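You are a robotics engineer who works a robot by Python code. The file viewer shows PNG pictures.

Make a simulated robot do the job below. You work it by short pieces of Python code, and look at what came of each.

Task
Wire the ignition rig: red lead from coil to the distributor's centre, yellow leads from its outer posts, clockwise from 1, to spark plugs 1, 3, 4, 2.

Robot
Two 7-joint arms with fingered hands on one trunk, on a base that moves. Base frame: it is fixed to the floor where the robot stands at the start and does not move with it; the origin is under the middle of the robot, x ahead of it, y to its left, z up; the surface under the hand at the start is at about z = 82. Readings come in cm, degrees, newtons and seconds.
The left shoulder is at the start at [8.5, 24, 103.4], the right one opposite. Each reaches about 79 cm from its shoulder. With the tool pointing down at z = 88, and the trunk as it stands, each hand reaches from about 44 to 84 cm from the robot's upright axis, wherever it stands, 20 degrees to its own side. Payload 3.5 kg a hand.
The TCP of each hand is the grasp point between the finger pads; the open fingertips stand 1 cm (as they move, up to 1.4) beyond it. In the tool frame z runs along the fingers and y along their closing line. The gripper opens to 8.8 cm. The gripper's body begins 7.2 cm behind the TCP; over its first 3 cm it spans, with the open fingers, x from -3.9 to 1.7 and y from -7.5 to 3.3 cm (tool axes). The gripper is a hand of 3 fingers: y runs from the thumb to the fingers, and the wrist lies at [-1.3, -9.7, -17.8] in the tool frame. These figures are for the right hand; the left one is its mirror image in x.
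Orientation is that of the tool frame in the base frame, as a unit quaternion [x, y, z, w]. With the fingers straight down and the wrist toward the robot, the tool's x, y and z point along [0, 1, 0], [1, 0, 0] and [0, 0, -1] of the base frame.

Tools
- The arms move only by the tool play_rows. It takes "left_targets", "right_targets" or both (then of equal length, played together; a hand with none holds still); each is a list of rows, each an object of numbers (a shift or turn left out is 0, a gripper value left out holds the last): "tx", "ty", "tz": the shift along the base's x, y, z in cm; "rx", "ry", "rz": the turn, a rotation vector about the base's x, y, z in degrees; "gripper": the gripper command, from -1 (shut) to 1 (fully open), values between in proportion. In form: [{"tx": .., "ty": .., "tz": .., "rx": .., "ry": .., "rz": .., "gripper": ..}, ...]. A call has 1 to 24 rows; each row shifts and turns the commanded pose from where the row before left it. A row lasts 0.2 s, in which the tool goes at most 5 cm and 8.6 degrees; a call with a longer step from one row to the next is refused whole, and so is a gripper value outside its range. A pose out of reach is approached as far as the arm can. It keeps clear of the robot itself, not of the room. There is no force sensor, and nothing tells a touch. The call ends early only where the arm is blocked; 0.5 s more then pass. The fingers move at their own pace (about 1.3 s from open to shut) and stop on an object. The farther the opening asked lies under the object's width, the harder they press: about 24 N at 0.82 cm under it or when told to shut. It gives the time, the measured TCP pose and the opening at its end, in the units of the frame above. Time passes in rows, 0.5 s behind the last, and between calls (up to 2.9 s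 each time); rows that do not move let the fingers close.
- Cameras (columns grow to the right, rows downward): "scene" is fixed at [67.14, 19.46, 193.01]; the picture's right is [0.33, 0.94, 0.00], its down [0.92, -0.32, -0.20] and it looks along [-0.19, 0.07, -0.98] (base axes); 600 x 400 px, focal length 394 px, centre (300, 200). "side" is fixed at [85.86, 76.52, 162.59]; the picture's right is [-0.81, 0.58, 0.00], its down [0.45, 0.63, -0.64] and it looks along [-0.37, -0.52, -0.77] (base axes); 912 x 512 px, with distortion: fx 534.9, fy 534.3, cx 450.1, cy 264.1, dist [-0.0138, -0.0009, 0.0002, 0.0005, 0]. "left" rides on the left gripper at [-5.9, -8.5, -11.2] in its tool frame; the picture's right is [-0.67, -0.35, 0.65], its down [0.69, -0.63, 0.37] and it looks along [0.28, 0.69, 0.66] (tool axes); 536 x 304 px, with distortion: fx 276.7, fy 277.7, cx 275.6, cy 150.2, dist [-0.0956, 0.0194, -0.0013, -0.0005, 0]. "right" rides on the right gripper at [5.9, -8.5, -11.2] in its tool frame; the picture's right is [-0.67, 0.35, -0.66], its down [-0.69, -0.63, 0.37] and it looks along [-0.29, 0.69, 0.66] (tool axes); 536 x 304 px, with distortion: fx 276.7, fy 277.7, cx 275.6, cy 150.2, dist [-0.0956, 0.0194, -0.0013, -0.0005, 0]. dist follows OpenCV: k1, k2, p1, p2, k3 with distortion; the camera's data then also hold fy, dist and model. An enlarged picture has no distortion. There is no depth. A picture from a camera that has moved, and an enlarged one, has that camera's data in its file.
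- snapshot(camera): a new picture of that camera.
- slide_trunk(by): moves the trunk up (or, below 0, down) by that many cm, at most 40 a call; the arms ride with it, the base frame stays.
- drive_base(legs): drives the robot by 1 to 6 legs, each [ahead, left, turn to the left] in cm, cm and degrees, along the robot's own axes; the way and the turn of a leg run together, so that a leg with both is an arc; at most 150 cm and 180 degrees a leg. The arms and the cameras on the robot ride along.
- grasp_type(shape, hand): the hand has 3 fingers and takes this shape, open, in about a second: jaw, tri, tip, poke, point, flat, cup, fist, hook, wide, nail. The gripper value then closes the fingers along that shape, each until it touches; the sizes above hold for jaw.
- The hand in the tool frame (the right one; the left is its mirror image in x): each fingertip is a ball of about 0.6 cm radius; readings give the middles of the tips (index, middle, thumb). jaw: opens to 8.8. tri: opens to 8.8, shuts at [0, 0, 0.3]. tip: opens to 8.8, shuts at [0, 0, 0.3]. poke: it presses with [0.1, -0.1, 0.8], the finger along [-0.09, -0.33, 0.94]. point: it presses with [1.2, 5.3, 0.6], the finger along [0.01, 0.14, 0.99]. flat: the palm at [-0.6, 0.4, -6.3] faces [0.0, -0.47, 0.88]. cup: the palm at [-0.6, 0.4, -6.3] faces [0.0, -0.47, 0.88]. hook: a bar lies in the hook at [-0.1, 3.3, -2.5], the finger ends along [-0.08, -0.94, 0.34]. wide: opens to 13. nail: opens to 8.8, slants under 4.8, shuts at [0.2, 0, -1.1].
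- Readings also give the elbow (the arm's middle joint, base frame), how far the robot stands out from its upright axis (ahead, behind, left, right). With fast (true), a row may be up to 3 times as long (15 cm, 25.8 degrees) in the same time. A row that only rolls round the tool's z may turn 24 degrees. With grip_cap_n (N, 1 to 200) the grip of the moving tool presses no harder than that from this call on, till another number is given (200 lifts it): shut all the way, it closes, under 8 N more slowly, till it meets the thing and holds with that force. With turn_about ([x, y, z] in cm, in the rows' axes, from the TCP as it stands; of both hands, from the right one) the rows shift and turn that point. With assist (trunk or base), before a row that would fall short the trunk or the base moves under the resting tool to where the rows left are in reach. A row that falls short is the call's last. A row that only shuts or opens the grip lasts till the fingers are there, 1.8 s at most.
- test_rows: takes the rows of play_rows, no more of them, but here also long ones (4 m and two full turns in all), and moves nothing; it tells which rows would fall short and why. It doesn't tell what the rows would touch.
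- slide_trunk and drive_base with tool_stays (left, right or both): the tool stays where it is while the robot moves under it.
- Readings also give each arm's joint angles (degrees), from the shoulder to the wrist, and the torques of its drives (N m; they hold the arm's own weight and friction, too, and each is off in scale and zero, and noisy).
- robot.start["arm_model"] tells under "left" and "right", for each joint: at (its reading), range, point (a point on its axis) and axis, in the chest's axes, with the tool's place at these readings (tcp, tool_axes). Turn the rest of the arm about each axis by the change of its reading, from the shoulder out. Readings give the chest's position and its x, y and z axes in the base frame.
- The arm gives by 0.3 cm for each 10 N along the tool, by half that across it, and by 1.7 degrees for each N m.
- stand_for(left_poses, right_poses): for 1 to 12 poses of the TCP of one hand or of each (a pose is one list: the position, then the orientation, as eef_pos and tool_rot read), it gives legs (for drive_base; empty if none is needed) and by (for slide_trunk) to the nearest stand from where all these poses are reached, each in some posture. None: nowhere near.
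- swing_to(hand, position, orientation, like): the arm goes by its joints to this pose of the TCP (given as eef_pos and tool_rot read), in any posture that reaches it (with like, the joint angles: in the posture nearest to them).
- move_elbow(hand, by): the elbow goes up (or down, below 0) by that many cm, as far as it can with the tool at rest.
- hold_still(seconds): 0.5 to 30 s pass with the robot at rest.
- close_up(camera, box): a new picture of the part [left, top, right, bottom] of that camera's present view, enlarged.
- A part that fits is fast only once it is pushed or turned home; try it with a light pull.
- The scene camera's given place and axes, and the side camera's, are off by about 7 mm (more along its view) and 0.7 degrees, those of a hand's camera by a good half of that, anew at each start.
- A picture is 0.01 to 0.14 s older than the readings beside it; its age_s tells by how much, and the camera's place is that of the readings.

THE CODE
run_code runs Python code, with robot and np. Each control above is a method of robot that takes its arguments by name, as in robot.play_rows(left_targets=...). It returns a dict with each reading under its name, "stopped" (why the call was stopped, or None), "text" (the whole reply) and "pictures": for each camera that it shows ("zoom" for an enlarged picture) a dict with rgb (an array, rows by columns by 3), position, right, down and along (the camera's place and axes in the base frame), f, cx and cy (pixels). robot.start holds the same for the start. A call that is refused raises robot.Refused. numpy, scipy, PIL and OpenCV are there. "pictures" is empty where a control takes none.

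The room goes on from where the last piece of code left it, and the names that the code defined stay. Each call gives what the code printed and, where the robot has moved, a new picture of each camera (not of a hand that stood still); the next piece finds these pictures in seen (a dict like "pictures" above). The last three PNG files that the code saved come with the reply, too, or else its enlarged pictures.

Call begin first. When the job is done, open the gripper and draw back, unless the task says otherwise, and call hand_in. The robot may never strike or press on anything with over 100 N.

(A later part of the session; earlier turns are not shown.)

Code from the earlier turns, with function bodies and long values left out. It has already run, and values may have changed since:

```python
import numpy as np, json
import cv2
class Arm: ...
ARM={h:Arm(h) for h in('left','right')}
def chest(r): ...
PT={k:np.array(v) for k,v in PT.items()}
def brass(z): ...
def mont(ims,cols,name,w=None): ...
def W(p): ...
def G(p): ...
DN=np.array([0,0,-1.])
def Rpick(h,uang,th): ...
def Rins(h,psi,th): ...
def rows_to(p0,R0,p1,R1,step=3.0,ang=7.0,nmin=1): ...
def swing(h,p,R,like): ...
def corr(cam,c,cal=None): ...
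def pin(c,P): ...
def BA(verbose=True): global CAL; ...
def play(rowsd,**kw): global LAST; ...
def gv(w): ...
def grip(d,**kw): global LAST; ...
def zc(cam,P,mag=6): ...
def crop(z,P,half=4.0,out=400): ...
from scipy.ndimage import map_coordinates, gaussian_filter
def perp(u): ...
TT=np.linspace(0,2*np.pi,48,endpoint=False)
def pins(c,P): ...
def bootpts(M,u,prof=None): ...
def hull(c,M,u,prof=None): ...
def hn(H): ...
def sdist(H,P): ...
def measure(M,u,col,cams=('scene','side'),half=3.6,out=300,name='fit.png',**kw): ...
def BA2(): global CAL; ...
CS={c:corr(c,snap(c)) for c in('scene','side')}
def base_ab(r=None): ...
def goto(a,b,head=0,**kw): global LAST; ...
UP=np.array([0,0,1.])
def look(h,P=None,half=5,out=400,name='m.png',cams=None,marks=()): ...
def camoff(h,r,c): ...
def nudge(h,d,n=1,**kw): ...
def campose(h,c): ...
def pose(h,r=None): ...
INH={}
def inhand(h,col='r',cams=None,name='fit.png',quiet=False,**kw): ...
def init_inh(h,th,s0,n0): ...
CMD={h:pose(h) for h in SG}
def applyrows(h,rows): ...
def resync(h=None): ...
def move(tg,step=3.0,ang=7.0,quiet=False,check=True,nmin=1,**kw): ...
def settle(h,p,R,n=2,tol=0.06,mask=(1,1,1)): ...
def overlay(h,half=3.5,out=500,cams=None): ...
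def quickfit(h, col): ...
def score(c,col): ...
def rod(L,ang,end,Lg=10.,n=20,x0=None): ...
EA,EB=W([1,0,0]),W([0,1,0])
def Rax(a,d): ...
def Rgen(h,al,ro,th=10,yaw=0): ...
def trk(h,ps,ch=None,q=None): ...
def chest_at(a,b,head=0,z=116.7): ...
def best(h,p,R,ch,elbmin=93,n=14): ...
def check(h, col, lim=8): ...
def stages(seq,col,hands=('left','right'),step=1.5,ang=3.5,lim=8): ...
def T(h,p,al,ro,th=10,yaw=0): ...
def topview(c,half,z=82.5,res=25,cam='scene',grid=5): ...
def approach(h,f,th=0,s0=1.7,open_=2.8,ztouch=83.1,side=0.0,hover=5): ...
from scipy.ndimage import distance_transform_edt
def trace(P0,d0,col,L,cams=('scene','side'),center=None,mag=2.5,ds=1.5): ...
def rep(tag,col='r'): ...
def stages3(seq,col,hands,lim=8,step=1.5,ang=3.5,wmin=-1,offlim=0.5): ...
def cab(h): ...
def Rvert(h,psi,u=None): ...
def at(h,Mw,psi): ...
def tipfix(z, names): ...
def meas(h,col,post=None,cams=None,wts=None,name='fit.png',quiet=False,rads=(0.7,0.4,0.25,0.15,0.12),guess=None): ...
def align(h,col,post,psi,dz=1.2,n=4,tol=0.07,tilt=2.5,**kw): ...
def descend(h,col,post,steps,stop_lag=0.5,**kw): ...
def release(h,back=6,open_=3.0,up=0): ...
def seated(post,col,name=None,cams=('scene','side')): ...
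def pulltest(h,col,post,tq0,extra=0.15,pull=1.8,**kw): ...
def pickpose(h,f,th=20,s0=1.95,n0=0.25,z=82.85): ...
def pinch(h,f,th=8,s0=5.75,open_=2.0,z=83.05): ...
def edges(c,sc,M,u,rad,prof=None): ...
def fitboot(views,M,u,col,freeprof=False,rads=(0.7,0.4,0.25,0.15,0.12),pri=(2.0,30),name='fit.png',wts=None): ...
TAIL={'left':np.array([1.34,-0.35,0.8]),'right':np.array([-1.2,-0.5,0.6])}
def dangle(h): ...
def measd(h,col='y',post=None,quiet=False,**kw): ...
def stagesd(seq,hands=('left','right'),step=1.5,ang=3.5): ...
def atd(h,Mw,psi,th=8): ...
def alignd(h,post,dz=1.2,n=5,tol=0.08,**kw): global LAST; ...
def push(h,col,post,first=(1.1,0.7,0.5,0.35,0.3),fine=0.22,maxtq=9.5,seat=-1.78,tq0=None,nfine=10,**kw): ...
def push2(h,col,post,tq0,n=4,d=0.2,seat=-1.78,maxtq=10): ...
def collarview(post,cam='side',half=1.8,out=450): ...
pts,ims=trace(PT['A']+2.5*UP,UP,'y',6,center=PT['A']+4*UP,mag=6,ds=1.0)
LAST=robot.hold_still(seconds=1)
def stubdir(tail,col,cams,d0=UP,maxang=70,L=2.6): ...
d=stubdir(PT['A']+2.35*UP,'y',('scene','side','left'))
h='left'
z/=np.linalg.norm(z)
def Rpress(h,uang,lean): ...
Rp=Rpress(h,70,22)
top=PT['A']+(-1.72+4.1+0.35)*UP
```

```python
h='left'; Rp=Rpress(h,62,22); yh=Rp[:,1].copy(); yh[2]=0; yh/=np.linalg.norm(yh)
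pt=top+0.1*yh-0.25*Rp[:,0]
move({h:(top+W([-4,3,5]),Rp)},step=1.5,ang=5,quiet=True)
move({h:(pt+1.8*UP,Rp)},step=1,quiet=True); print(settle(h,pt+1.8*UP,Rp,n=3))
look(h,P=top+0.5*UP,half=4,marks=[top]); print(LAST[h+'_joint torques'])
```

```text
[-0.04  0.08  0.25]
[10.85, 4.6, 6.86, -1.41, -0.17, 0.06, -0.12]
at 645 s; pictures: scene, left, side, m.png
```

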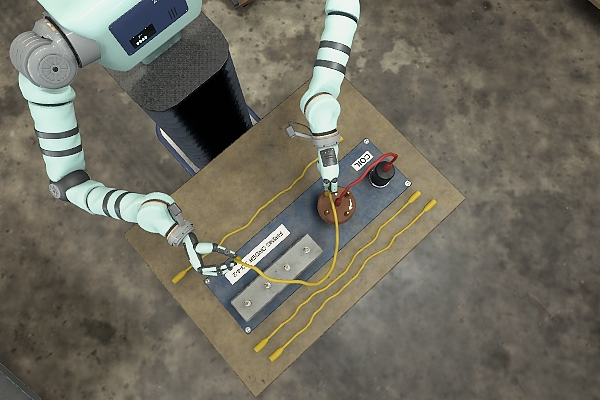

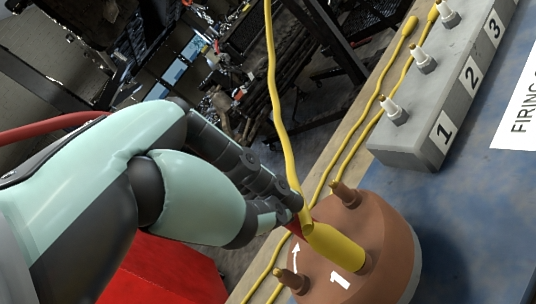

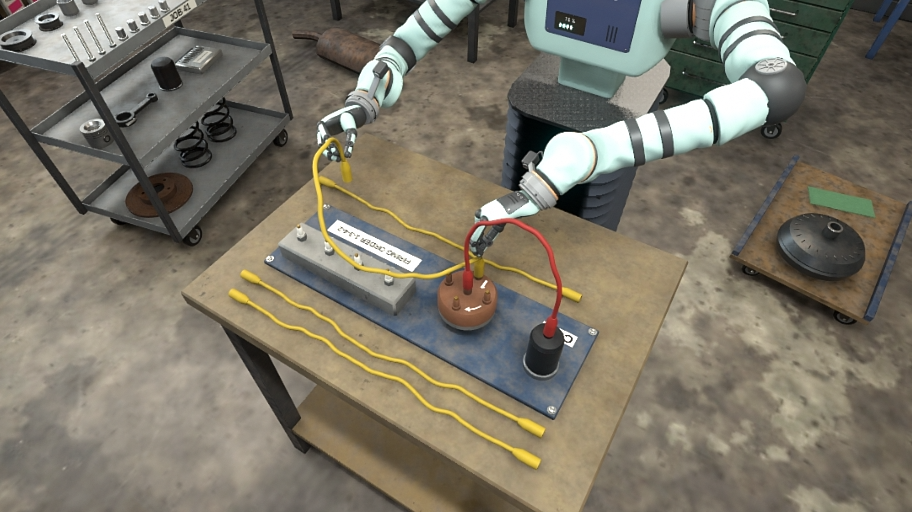

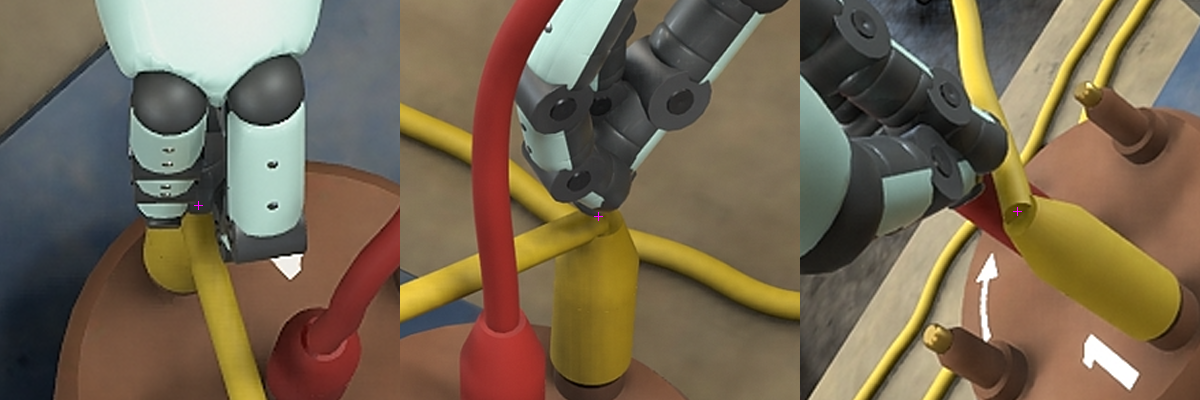

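```python
def force(h,tq0):
    p,R,pts,axs=ARM[h].fk(LAST[h+'_joint angles'],chest(LAST)); J=np.cross(axs,p-pts)/100; w=np.array([1,1,1,1,2,2,2.])
    dt=np.array(LAST[h+'_joint torques'])-np.array(tq0)
    return G(np.linalg.lstsq(J*w[:,None],dt*w,rcond=None)[0])
def press(h,post,first=0.8,d=0.18,n=12,fmax=32,cams=None):
    def mv(d):
        pc,Rc=CMD[h]; play({h:rows_to(pc,Rc,pc-d*UP,Rc,step=0.25)}); CMD[h]=(pc-d*UP,Rc)
    mv(first); t0=LAST[h+'_joint torques']; ims=[]
    for k in range(n):
        mv(d); F=force(h,t0); f=measure(PT[post]-1.75*UP,DN,'y',cams=cams or('side',h),name=None,rads=(0.4,0.25,0.15,0.12),pri=(0.3,5)); g=G(f['M']-PT[post]); ims+=f['ims']
        print('  hand',G(pose(h)[0]-PT[post]),'F',F.round(1),'mouth',g,[s[0] for s in f['st']])
        if g[2]<-1.83 and F[2]<-12 or F[2]<-fmax: break
    mont(ims[-4:]+[cv2.resize(collarview(post),(300,300))],5,'fit.png')
press('left','A')
```

```text
hand [-0.18 -0.18  3.76] F [ 0.2 -0.2 -0.2] mouth [-0.02  0.05 -1.72] [60, 94]
  hand [-0.11 -0.35  3.88] F [ 0.2 -0.3 -0.7] mouth [-0.1  -0.06 -1.39] [37, 96]
  hand [-0.15 -0.32  3.57] F [ 2.  -1.2 -4. ] mouth [-0.04 -0.05 -1.62] [39, 95]
  hand [-0.08 -0.13  3.58] F [ 1.2 -0.8 -4.8] mouth [ 0.08  0.1  -1.58] [54, 93]
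  hand [-0.18 -0.3   3.32] F [-2.   0.8 -4.8] mouth [-0.01 -0.04 -1.66] [37, 94]
  hand [-0.12 -0.3   3.32] F [ 2.1 -2.1 -9.4] mouth [ 0.02 -0.02 -1.63] [41, 95]
  hand [-0.05 -0.37  3.37] F [  1.7  -2.4 -11.1] mouth [ 0.01  0.02 -1.46] [41, 94]
  hand [-0.05 -0.44  3.09] F [  1.2  -2.4 -11.7] mouth [-0.15 -0.06 -1.55] [39, 81]
  hand [-0.02 -0.35  3.03] F [  2.7  -2.6 -12.6] mouth [-0.08 -0.01 -1.67] [41, 87]
  hand [-0.2  -0.37  2.97] F [ -2.1  -1.3 -13.5] mouth [-0.02  0.02 -1.78] [43, 93]
  hand [-0.14 -0.34  3.07] F [  1.2  -3.6 -18.3] mouth [ 0.02  0.05 -1.63] [39, 95]
  hand [-0.25 -0.39  2.89] F [ -1.2  -3.3 -19.4] mouth [-0.12 -0.02 -1.71] [39, 88]
at 657 s; pictures: scene, left, side, fit.png
```

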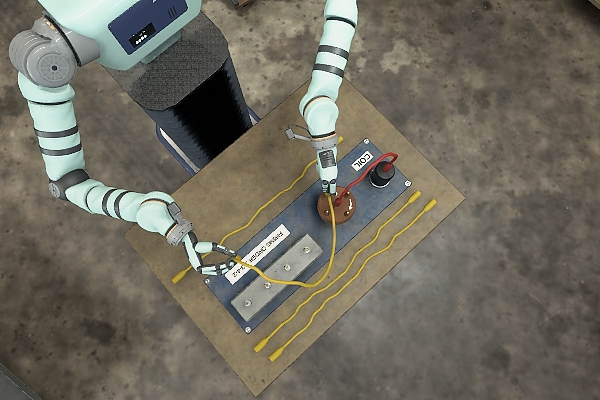

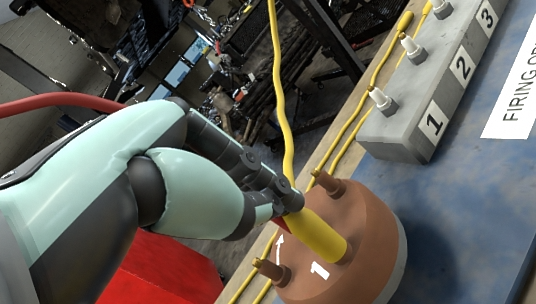

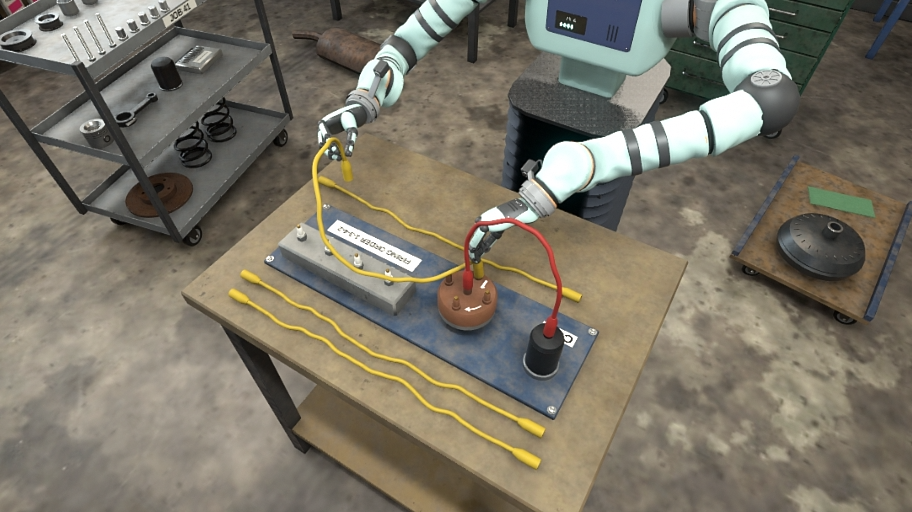

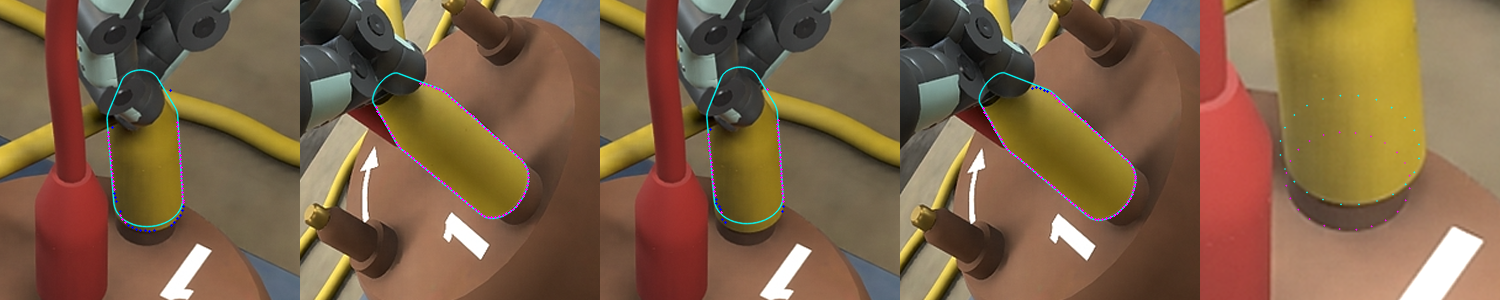

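```python
def depth(post,col='y',cam='side',show=False):
    # boot held on the post's axis: search depth and lean in one fixed view
    C=PT[post]-0.4*UP; z=crop(zc(cam,C,6),C,3.2,400); sc=score(z,col); a=np.cross(z['along'],UP); a/=np.linalg.norm(a)
    best=None
    for dz in np.arange(-2.1,-0.2,0.025):
        M=PT[post]+dz*UP; v=np.cross(UP,a); v*=np.sign(v@(z['position']-M))
        th=np.radians(np.linspace(-50,50,15)); ring=np.outer(np.cos(th),v)+np.outer(np.sin(th),a)
        ui=pins(z,M+0.84*ring+0.06*UP); uo=pins(z,M+0.84*ring-0.06*UP)
        s=(map_coordinates(sc,[ui[:,1],ui[:,0]],order=1)-map_coordinates(sc,[uo[:,1],uo[:,0]],order=1)).mean()
        if best is None or s>best[0]: best=(s,dz)
    return round(best[1],2),round(best[0],2)
print('loaded',depth('A'),depth('ctr','r'),depth('coil','r'))
h='left'
move({h:(CMD[h][0]+2.5*UP,CMD[h][1])},step=0.5,quiet=True,check=False)
move({h:(CMD[h][0]+W([-5,3,3]),CMD[h][1])},step=1.5,quiet=True)
print('free',depth('A')); f=seated('A','y'); mont(f['ims']+[cv2.resize(collarview('A'),(300,300))],3,'fit.png')
```

```text
loaded (np.float64(-1.9), np.float64(0.97)) (np.float64(-1.93), np.float64(1.62)) (np.float64(-1.9), np.float64(1.76))
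free (np.float64(-1.9), np.float64(1.09))
A mouth-post [-0.07  0.02 -1.94] tilt 2.8 [(50, 56), (64, 65)]
at 662 s; pictures: scene, left, side, fit.png
```

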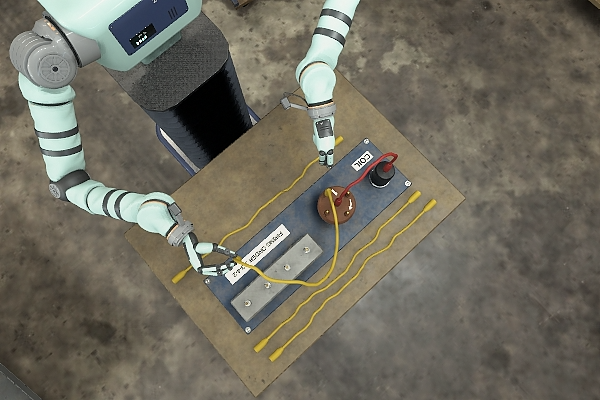

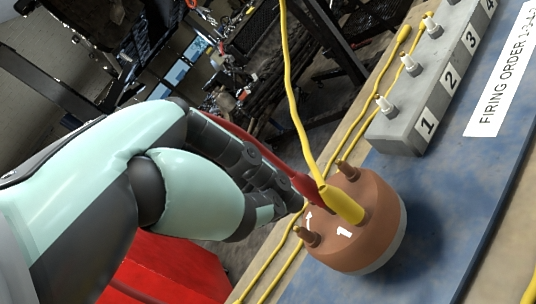

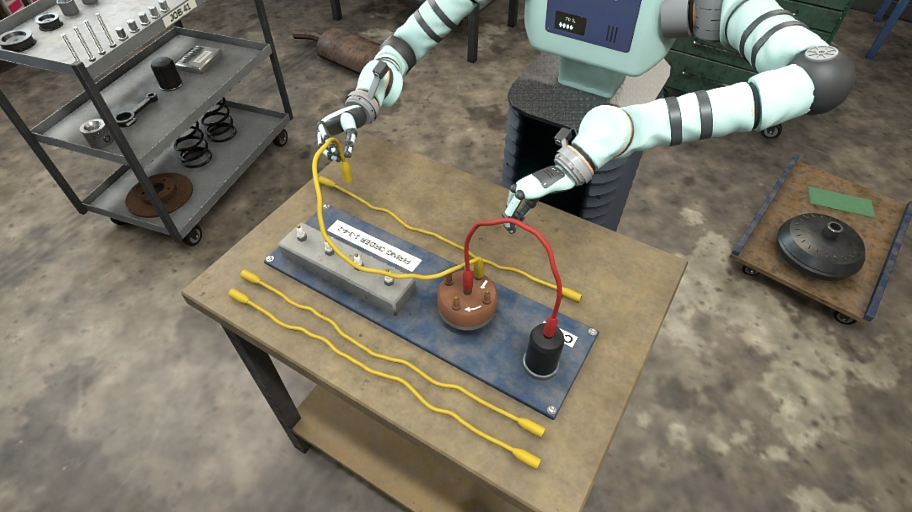

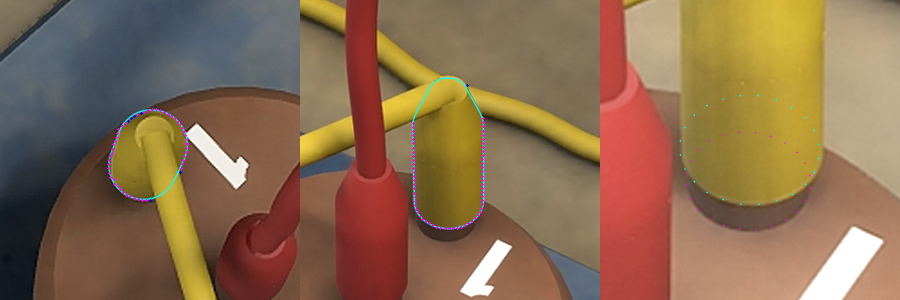

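```python
move({'left':(W([44,36,108]),Rpick('left',90,0))},step=2.5,quiet=True)
h='right'
def Rl(h,psi,lean,th=8): return Rax(EB,-lean)@Rins(h,psi,th)
seq=[{h:(W([52,-19,114]),Rl(h,50,20))},{h:(W([46,-19,120]),Rl(h,55,45))}]
trk(h,[s[h] for s in seq]+[(W([52,-10,108]),Rl(h,55,45)),(W([62,-4,100]),Rl(h,50,20))])
stagesd(seq,hands=(h,))
```

```text
[ 52. -19. 114.] [ 25.  43.  -6. 113.   6. -26. 133.] step 4 marg 31 elb [ 10. -38.  97.] wr [ 34. -26. 109.]
   [ 46. -19. 120.] [ 20.  34.   4. 115. -10.   2. 121.] step 7 marg 29 elb [  8. -35.  93.] wr [ 32. -28. 108.]
   [ 52. -10. 108.] [ 25.  11.  -1.  91. -24.  24.  99.] step 5 marg 29 elb [ 11. -23.  90.] wr [ 38. -19.  96.]
   [ 62.  -4. 100.] [ 37.   2.  -1.  72. -20.   3. 103.] step 5 marg 25 elb [ 16. -17.  92.] wr [ 44. -11.  95.]
0
  right mouth [ 52.28 -18.34 108.4 ] tilt 4.8 tail [-1.46 -0.49  0.79] moved 0.12 [35, 97, 30] [ 25  44  -6 113   6 -27 134] elb [ 10. -38.  97.]
1
  right mouth [ 46.99 -18.56 114.48] tilt 3.3 tail [-1.34 -0.62  0.52] moved 0.33 [33, 87, 15] [ 21  34   4 115 -11   2 122] elb [  9. -35.  93.]
at 672 s; pictures: scene, right, left, side, fit.png
```

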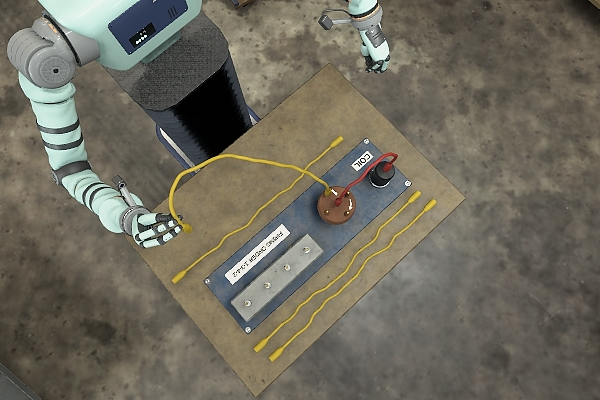

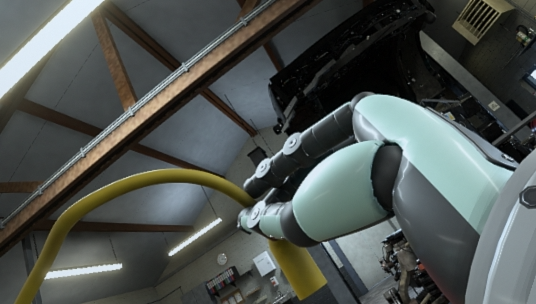

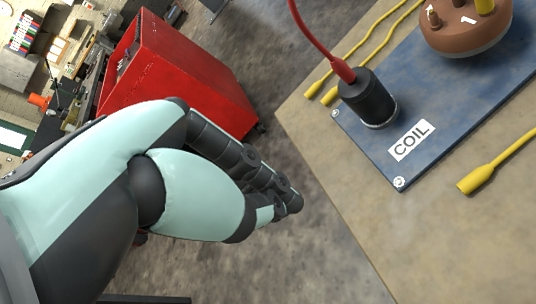

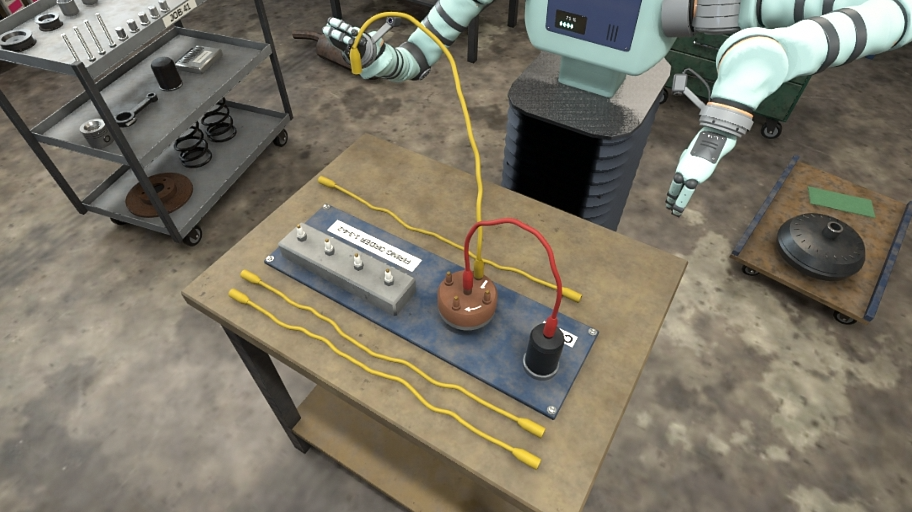

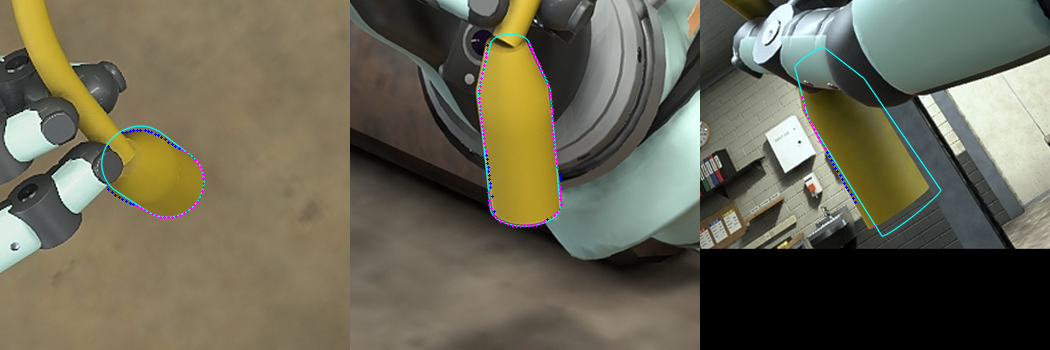

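```python
import inspect
def over(name='o.png',P=None,mag=1.8):
    P=W([56,0,92]) if P is None else P
    a=zc('scene',P,mag+0.6)['rgb']; b=zc('side',P,mag)['rgb']
    mont([a,b],1,name); print(a.shape,b.shape)
over()
print(G(pose('right')[0]),G(pose('left')[0]),base_ab())
```

```text
(400, 600, 3) (514, 912, 3)
[ 46.18 -18.96 119.88] [ 43.96  36.11 108.38] [-7.45  5.17  0.95]
at 674 s; pictures: o.png
```

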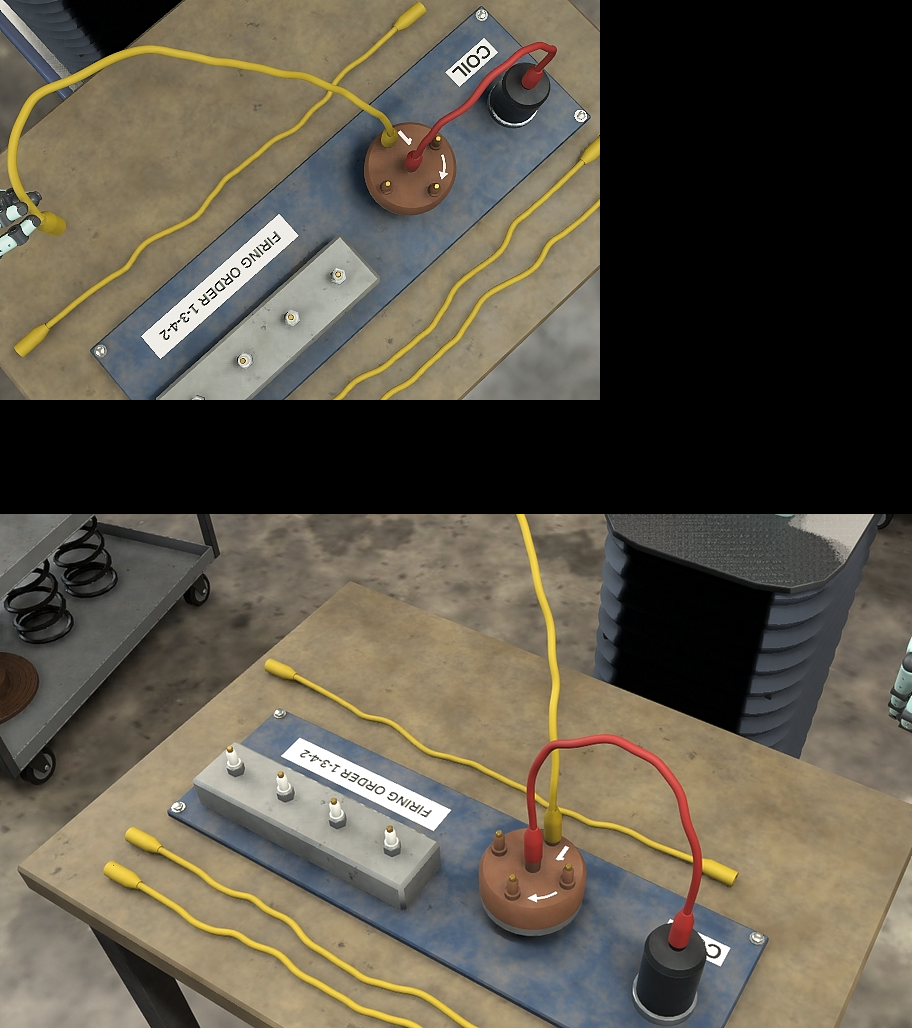

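```python
h='right'
seq=[(W([52,-12,110]),Rl(h,55,45)),(W([60,-5,102]),Rl(h,50,25))]
R=Rl(h,45,12); pf=PT['p1']+1.2*UP+4.2*UP-R@TAIL[h]
trk(h,seq+[(pf+2*UP,R),(pf-3*UP,R)])
print(G(pf))
```

```text
[ 52. -12. 110.] [ 26.  15.  -0.  94. -23.  21. 104.] step 4 marg 29 elb [ 11. -25.  90.] wr [ 38. -21.  98.]
   [ 60.  -5. 102.] [ 34.   3.  -1.  78. -21.   5. 103.] step 4 marg 25 elb [ 14. -18.  91.] wr [ 42. -12.  95.]
   [64. -3. 99.] [ 42.  -4.   5.  69. -21.  -8. 104.] step 7 marg 18 elb [ 17. -14.  93.] wr [45. -9. 96.]
   [64. -3. 94.] [ 42.  -7.  12.  59. -28.   5.  99.] step 6 marg 15 elb [ 17. -12.  93.] wr [45. -9. 91.]
[64.5  -2.89 97.31]
at 674 s; pictures: none, as the robot has not moved
```

```python
move({h:seq[0]},step=1.5,ang=3); f=measd(h)
over()
```

```text
right at [ 52.   -11.91 109.99] err [-0.    0.09 -0.01] rot 0.3 w 0.0 q [ 25.  14.   0.  95. -25.  21. 106.] elb [ 11. -25.  90.]
  right mouth [ 52.66 -11.19 104.56] tilt 0.3 tail [-1.29 -0.74  0.55] moved 0.13 [40, 95, 20] [ 25  14   0  95 -25  21 106] elb [ 11. -25.  90.]
(400, 600, 3) (514, 912, 3)
at 678 s; pictures: scene, right, side, fit.png, o.png
```

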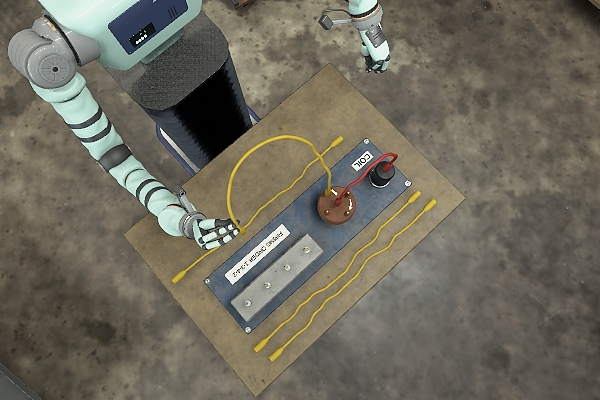

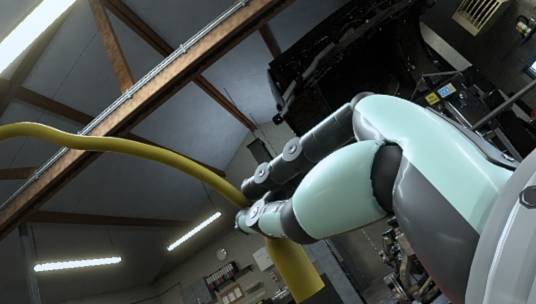

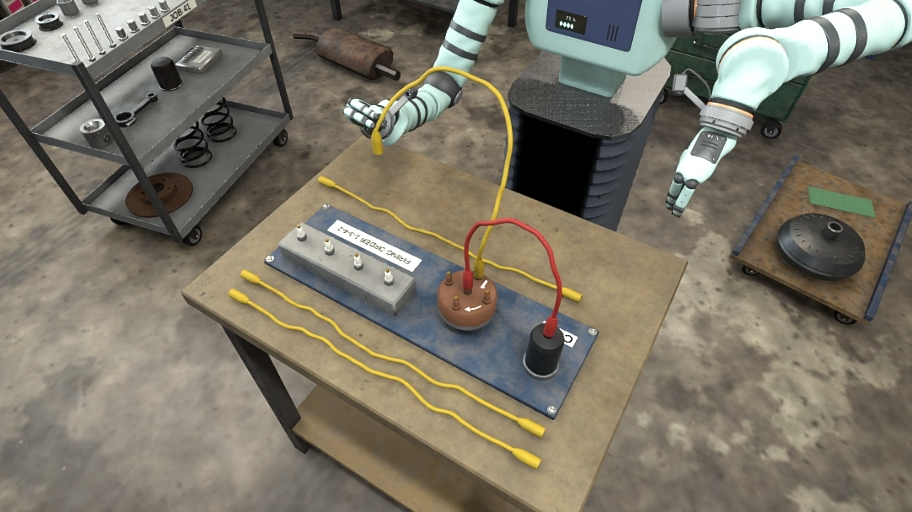

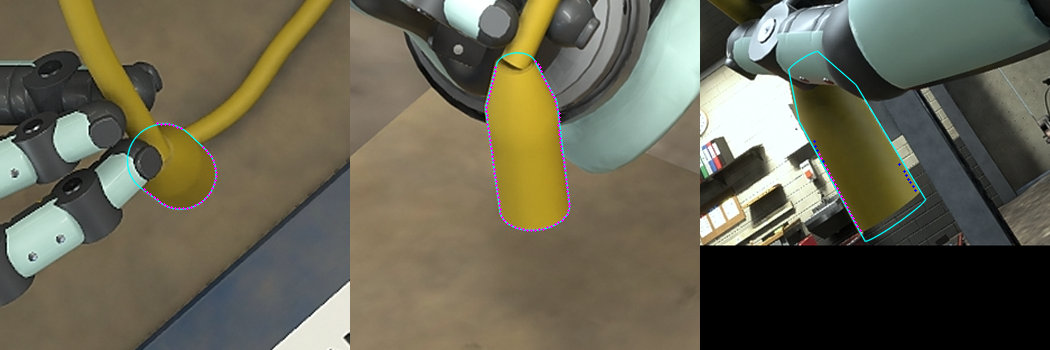

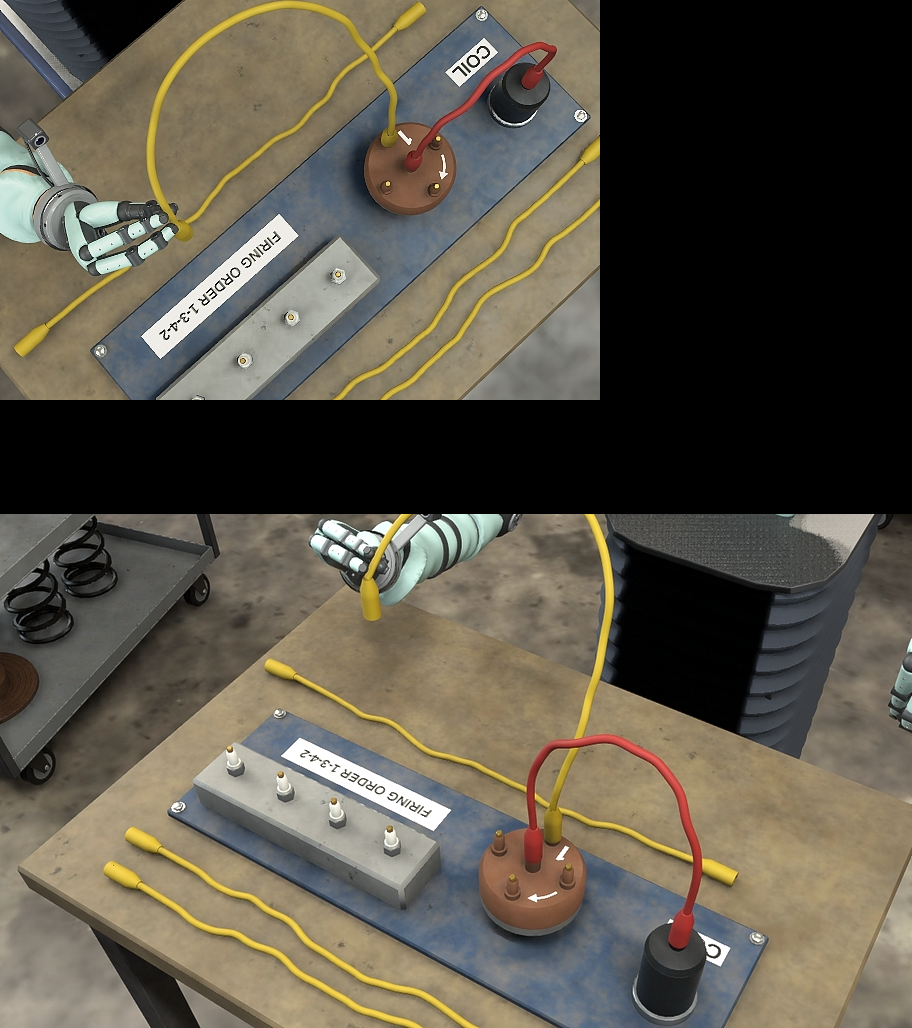

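```python
move({h:seq[1]},step=1.5,ang=3); f=measd(h)
R=Rl(h,45,14); pf=PT['p1']+1.2*UP+4.2*UP-R@TAIL[h]
move({h:(pf+1.5*UP,R)},step=1.0,ang=2.5); f=measd(h,post='p1')
over()
```

```text
right at [ 60.02  -5.05 101.78] err [ 0.02 -0.05 -0.22] rot 0.1 w 0.0 q [ 34.   3.  -1.  78. -23.   6. 104.] elb [ 14. -18.  91.]
  right mouth [60.56 -4.27 96.3 ] tilt 2.8 tail [-1.35 -0.49  0.94] moved 0.46 [9, 74, 54] [ 34   3  -1  78 -23   6 104] elb [ 14. -18.  91.]
right at [64.07 -3.29 98.76] err [ 0.02 -0.2  -0.02] rot 0.3 w 0.0 q [ 41.  -5.   6.  68. -23.  -3. 103.] elb [ 17. -13.  93.]
  right mouth [-0.08 -0.4   2.73] tilt 4.3 tail [-1.31 -0.53  1.03] moved 0.11 [3, 77, 22] [ 41  -5   6  68 -23  -3 103] elb [ 17. -13.  93.]
(400, 600, 3) (514, 912, 3)
at 687 s; pictures: scene, right, side, fit.png, o.png
```

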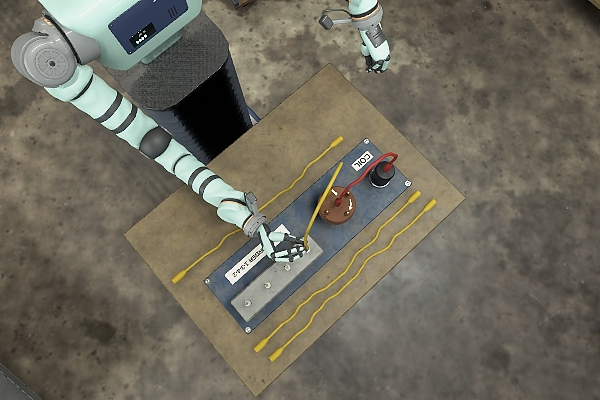

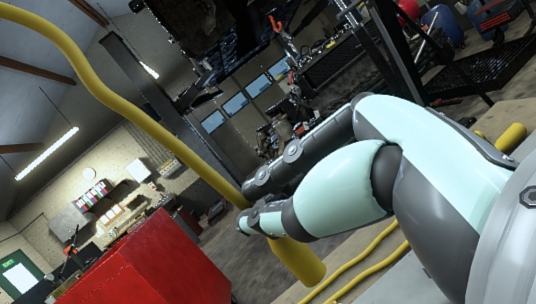

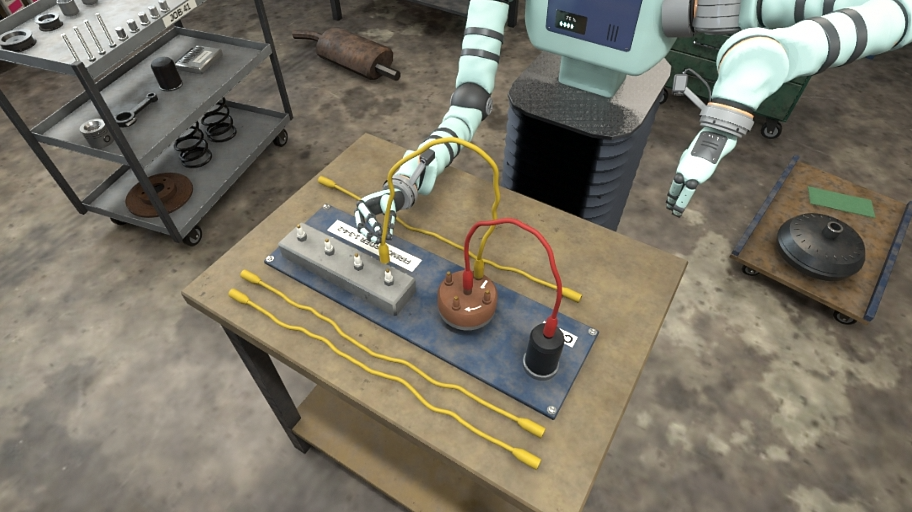

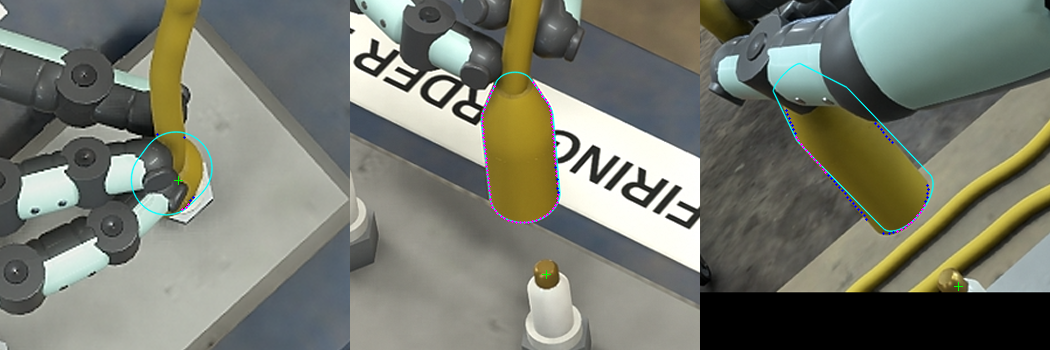

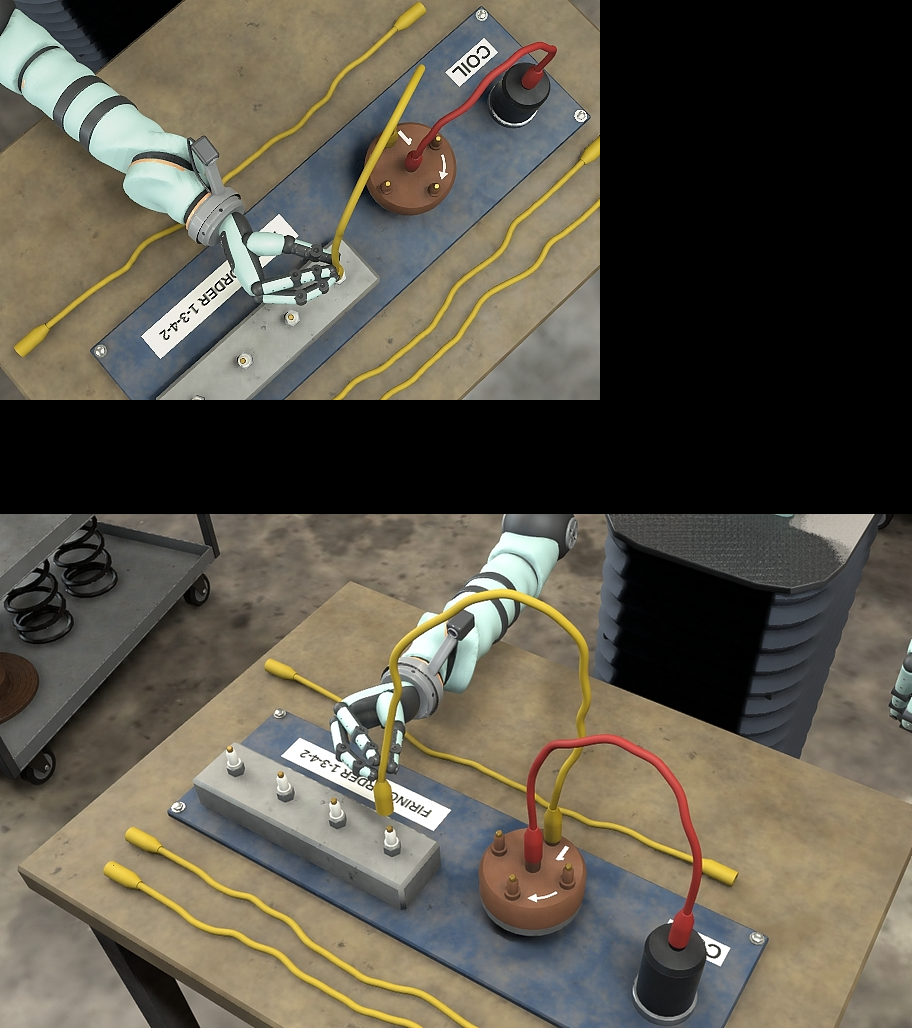

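```python
move({h:(CMD[h][0]-1.3*UP+W([0,0.25,0]),CMD[h][1])},step=0.5,quiet=True); LAST=robot.hold_still(seconds=0.7)
dangle(h); f=meas(h,'y','p1',wts=[1,1,1])
ims=look(h,PT['p1']+2*UP,half=4,out=450,marks=[PT['p1']])
```

```text
right mouth-post [-0.02  0.25  1.47] uw [-0.02  0.01 -1.  ] tilt 1.4 u [-0.98 -0.19 -0.05] tail [-1.37 -0.48  0.91] [(0, 4), (41, 73), (48, 72)] fix [] tq [4.71, -0.02, 0.76, -0.05]
at 690 s; pictures: scene, right, side, fit.png, m.png
```

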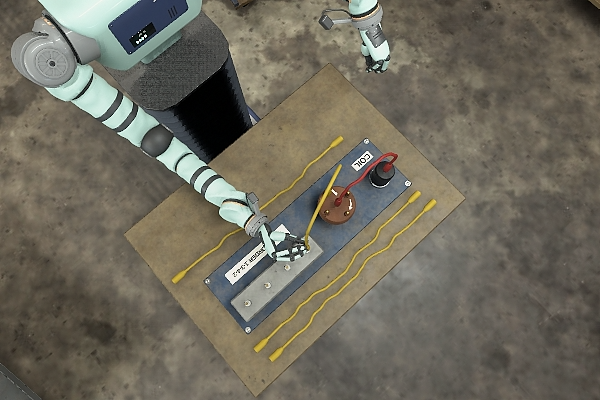

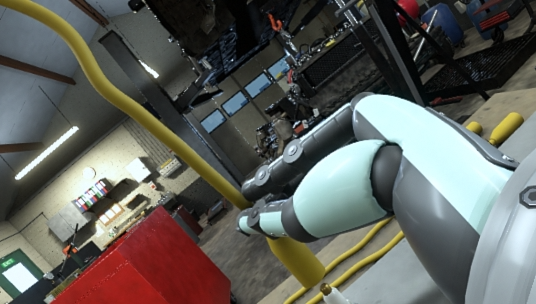

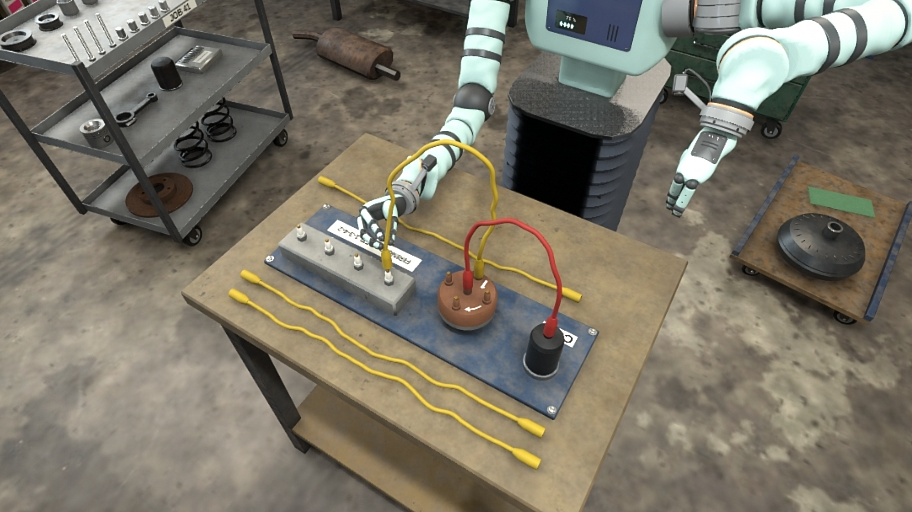

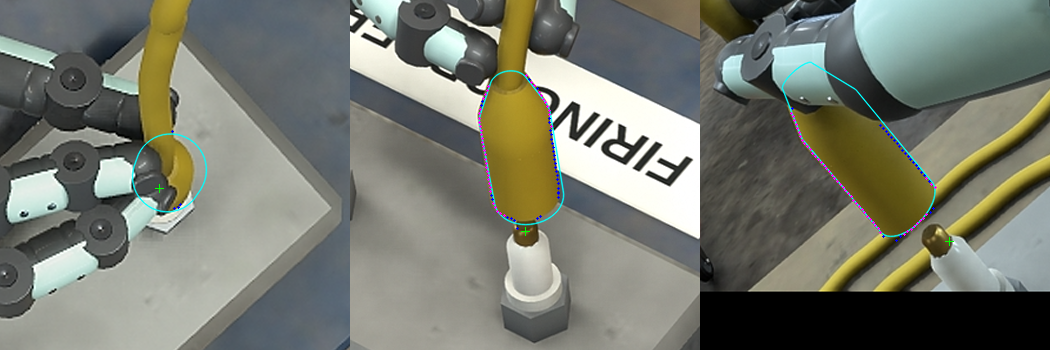

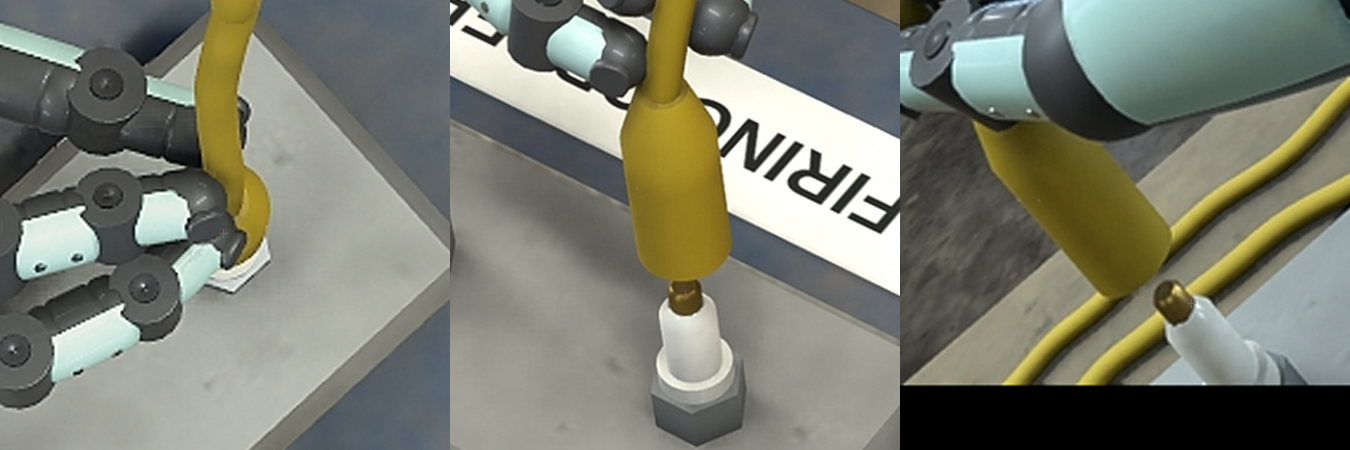

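```python
def tipfix(z,names,lim=0.45):
    b=brass(z); ds=[]
    for n in names:
        uv,d=pin(z,PT[n]); s=z['f']/d
        if d<3 or not len(b): continue
        bb=b[(b[:,2]>0.2*s*s)&(b[:,2]<0.6*s*s)]
        if not len(bb): continue
        e=bb[:,:2]+0.5-uv; k=np.argmin(np.linalg.norm(e,axis=1))
        if np.linalg.norm(e[k])<lim*s: ds.append(e[k]/s)
    return ds
dangle(h); f=meas(h,'y','p1',wts=[1,1,1])
C=PT['p1']; z=crop(zc(h,C,3),C,2,400); b=brass(z); s=z['f']/pin(z,C)[1]; print(s,[(x[:2].round(0),round(x[2]/s/s,2)) for x in b])
```

```text
right mouth-post [0.1  0.28 1.41] uw [ 0.01  0.01 -1.  ] tilt 1.0 u [-0.99 -0.17 -0.02] tail [-1.41 -0.53  0.89] [(0, 2), (32, 69), (60, 72)] fix [] tq [4.71, -0.02, 0.76, -0.05]
100.00000000000001 [(array([208., 173.]), np.float64(2.61)), (array([101.,  86.]), np.float64(3.92))]
at 690 s; pictures: fit.png
```

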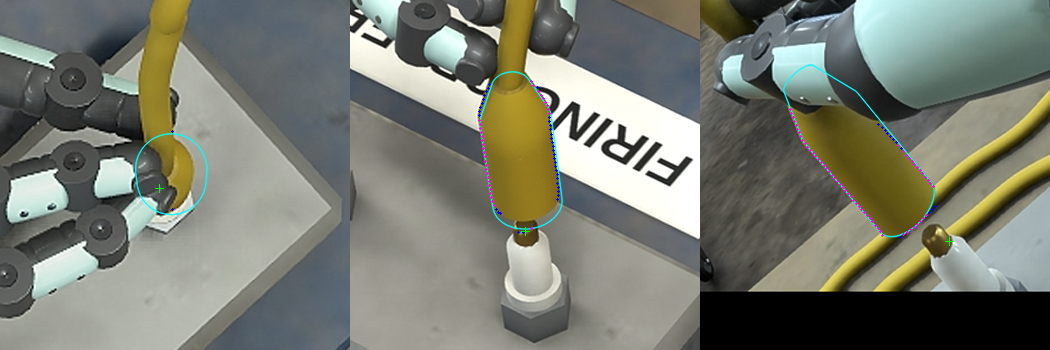

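```python
HFIX={'left':None,'right':np.array([-0.30,-0.085])}
def meas(h,col,post=None,cams=None,wts=None,name='fit.png',quiet=False,rads=(0.7,0.4,0.25,0.15,0.12),guess=None,**kw):
    p,R=pose(h); m,u=INH[h]; M,uw=(p+R@m,R@u) if guess is None else guess; C=M-1.0*uw; views=[];fx=[]
    cams=cams or('scene','side',h)
    for cam in cams:
        z=crop(zc(cam,C,6 if cam in CS else 2),C,4.2,350)
        if post and cam not in CS:
            ds=tipfix(z,[post])
            if ds: HFIX[cam]=ds[0]
            elif HFIX[cam] is not None: ds=[HFIX[cam]]
            if ds: s=z['f']/pin(z,PT[post])[1]; z['cx']+=ds[0][0]*s; z['cy']+=ds[0][1]*s; fx.append(ds[0])
        views.append(z)
    f=fitboot(views,M,uw,col,name=None,wts=wts or[1 if c in CS else 0.6 for c in cams],rads=rads,**kw)
    INH[h]=(R.T@(f['M']-p),R.T@f['u'])
    if post:
        for im,z in zip(f['ims'],views):
            uv,_=pin(z,PT[post]); cv2.drawMarker(im,(int(uv[0]),int(uv[1])),(0,255,0),cv2.MARKER_CROSS,8)
    if name: mont(f['ims'],len(cams),name)
    if not quiet: print(h,'mouth-post' if post else 'mouth',G(f['M']-(PT[post] if post else 0)),'uw',G(f['u']),'tilt %.1f'%np.degrees(np.arccos(-f['u'][2])),'u',INH[h][1],'tail',INH[h][0]-4.2*INH[h][1],[s for s in f['st']],'fix',fx,'tq',LAST[h+'_joint torques'][3:])
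    return f
dangle(h); f=meas(h,'y','p1',wts=[1,1,1])
```

```text
right mouth-post [-0.17  0.05  1.3 ] uw [-0.  0. -1.] tilt 0.3 u [-0.98 -0.18 -0.03] tail [-1.52 -0.53  0.61] [(15, 24), (66, 81), (47, 72)] fix [array([-0.3 , -0.09])] tq [4.71, -0.02, 0.76, -0.05]
at 690 s; pictures: fit.png
```

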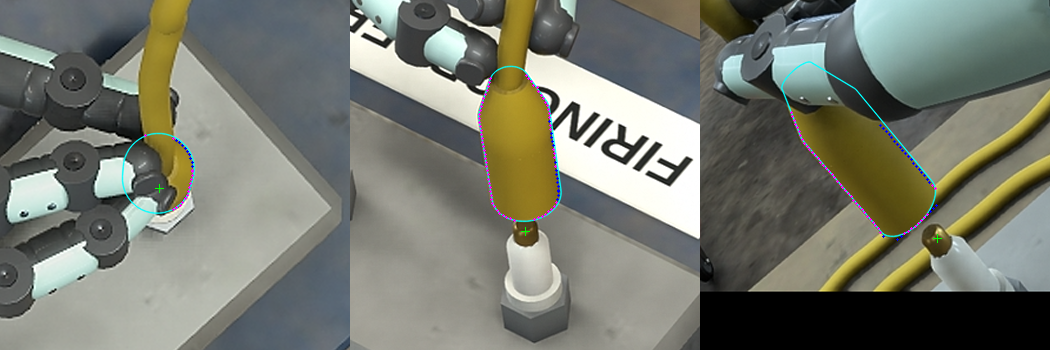

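```python
TAIL[h]=INH[h][0]-4.2*INH[h][1]
move({h:(CMD[h][0]+W([0.15,-0.03,0]),CMD[h][1])},step=0.3,quiet=True); LAST=robot.hold_still(seconds=0.5)
f=measd(h,'y','p1',wts=[1,1,1],rads=(0.4,0.25,0.15,0.12))
ok,tq0=push(h,'y','p1',first=(1.0,0.5,0.4),nfine=0,rads=(0.4,0.25,0.15,0.12))
```

```text
right mouth [-0.22 -0.24  0.92] tilt 1.1 tail [-1.9  -0.86  0.49] moved 0.52 [0, 79, 31] [ 41  -6   9  66 -25   0 101] elb [ 17. -13.  93.]
  cmd 1.00 mouth [-0.01  0.    0.15] u [-0.04 -0.03] lag -0.19 tail [-1.53 -0.64  0.82] dtq 0.1 [16, 81, 20]
  cmd 1.50 mouth [-0.01  0.08 -0.26] u [-0.    0.01] lag -0.09 tail [-1.56 -0.49  0.66] dtq -0.1 [23, 71, 54]
  cmd 1.90 mouth [-0.04 -0.04 -0.65] u [-0.03 -0.02] lag -0.18 tail [-1.45 -0.59  0.65] dtq -0.6 [17, 78, 31]
at 695 s; pictures: scene, right, side, fit.png
```

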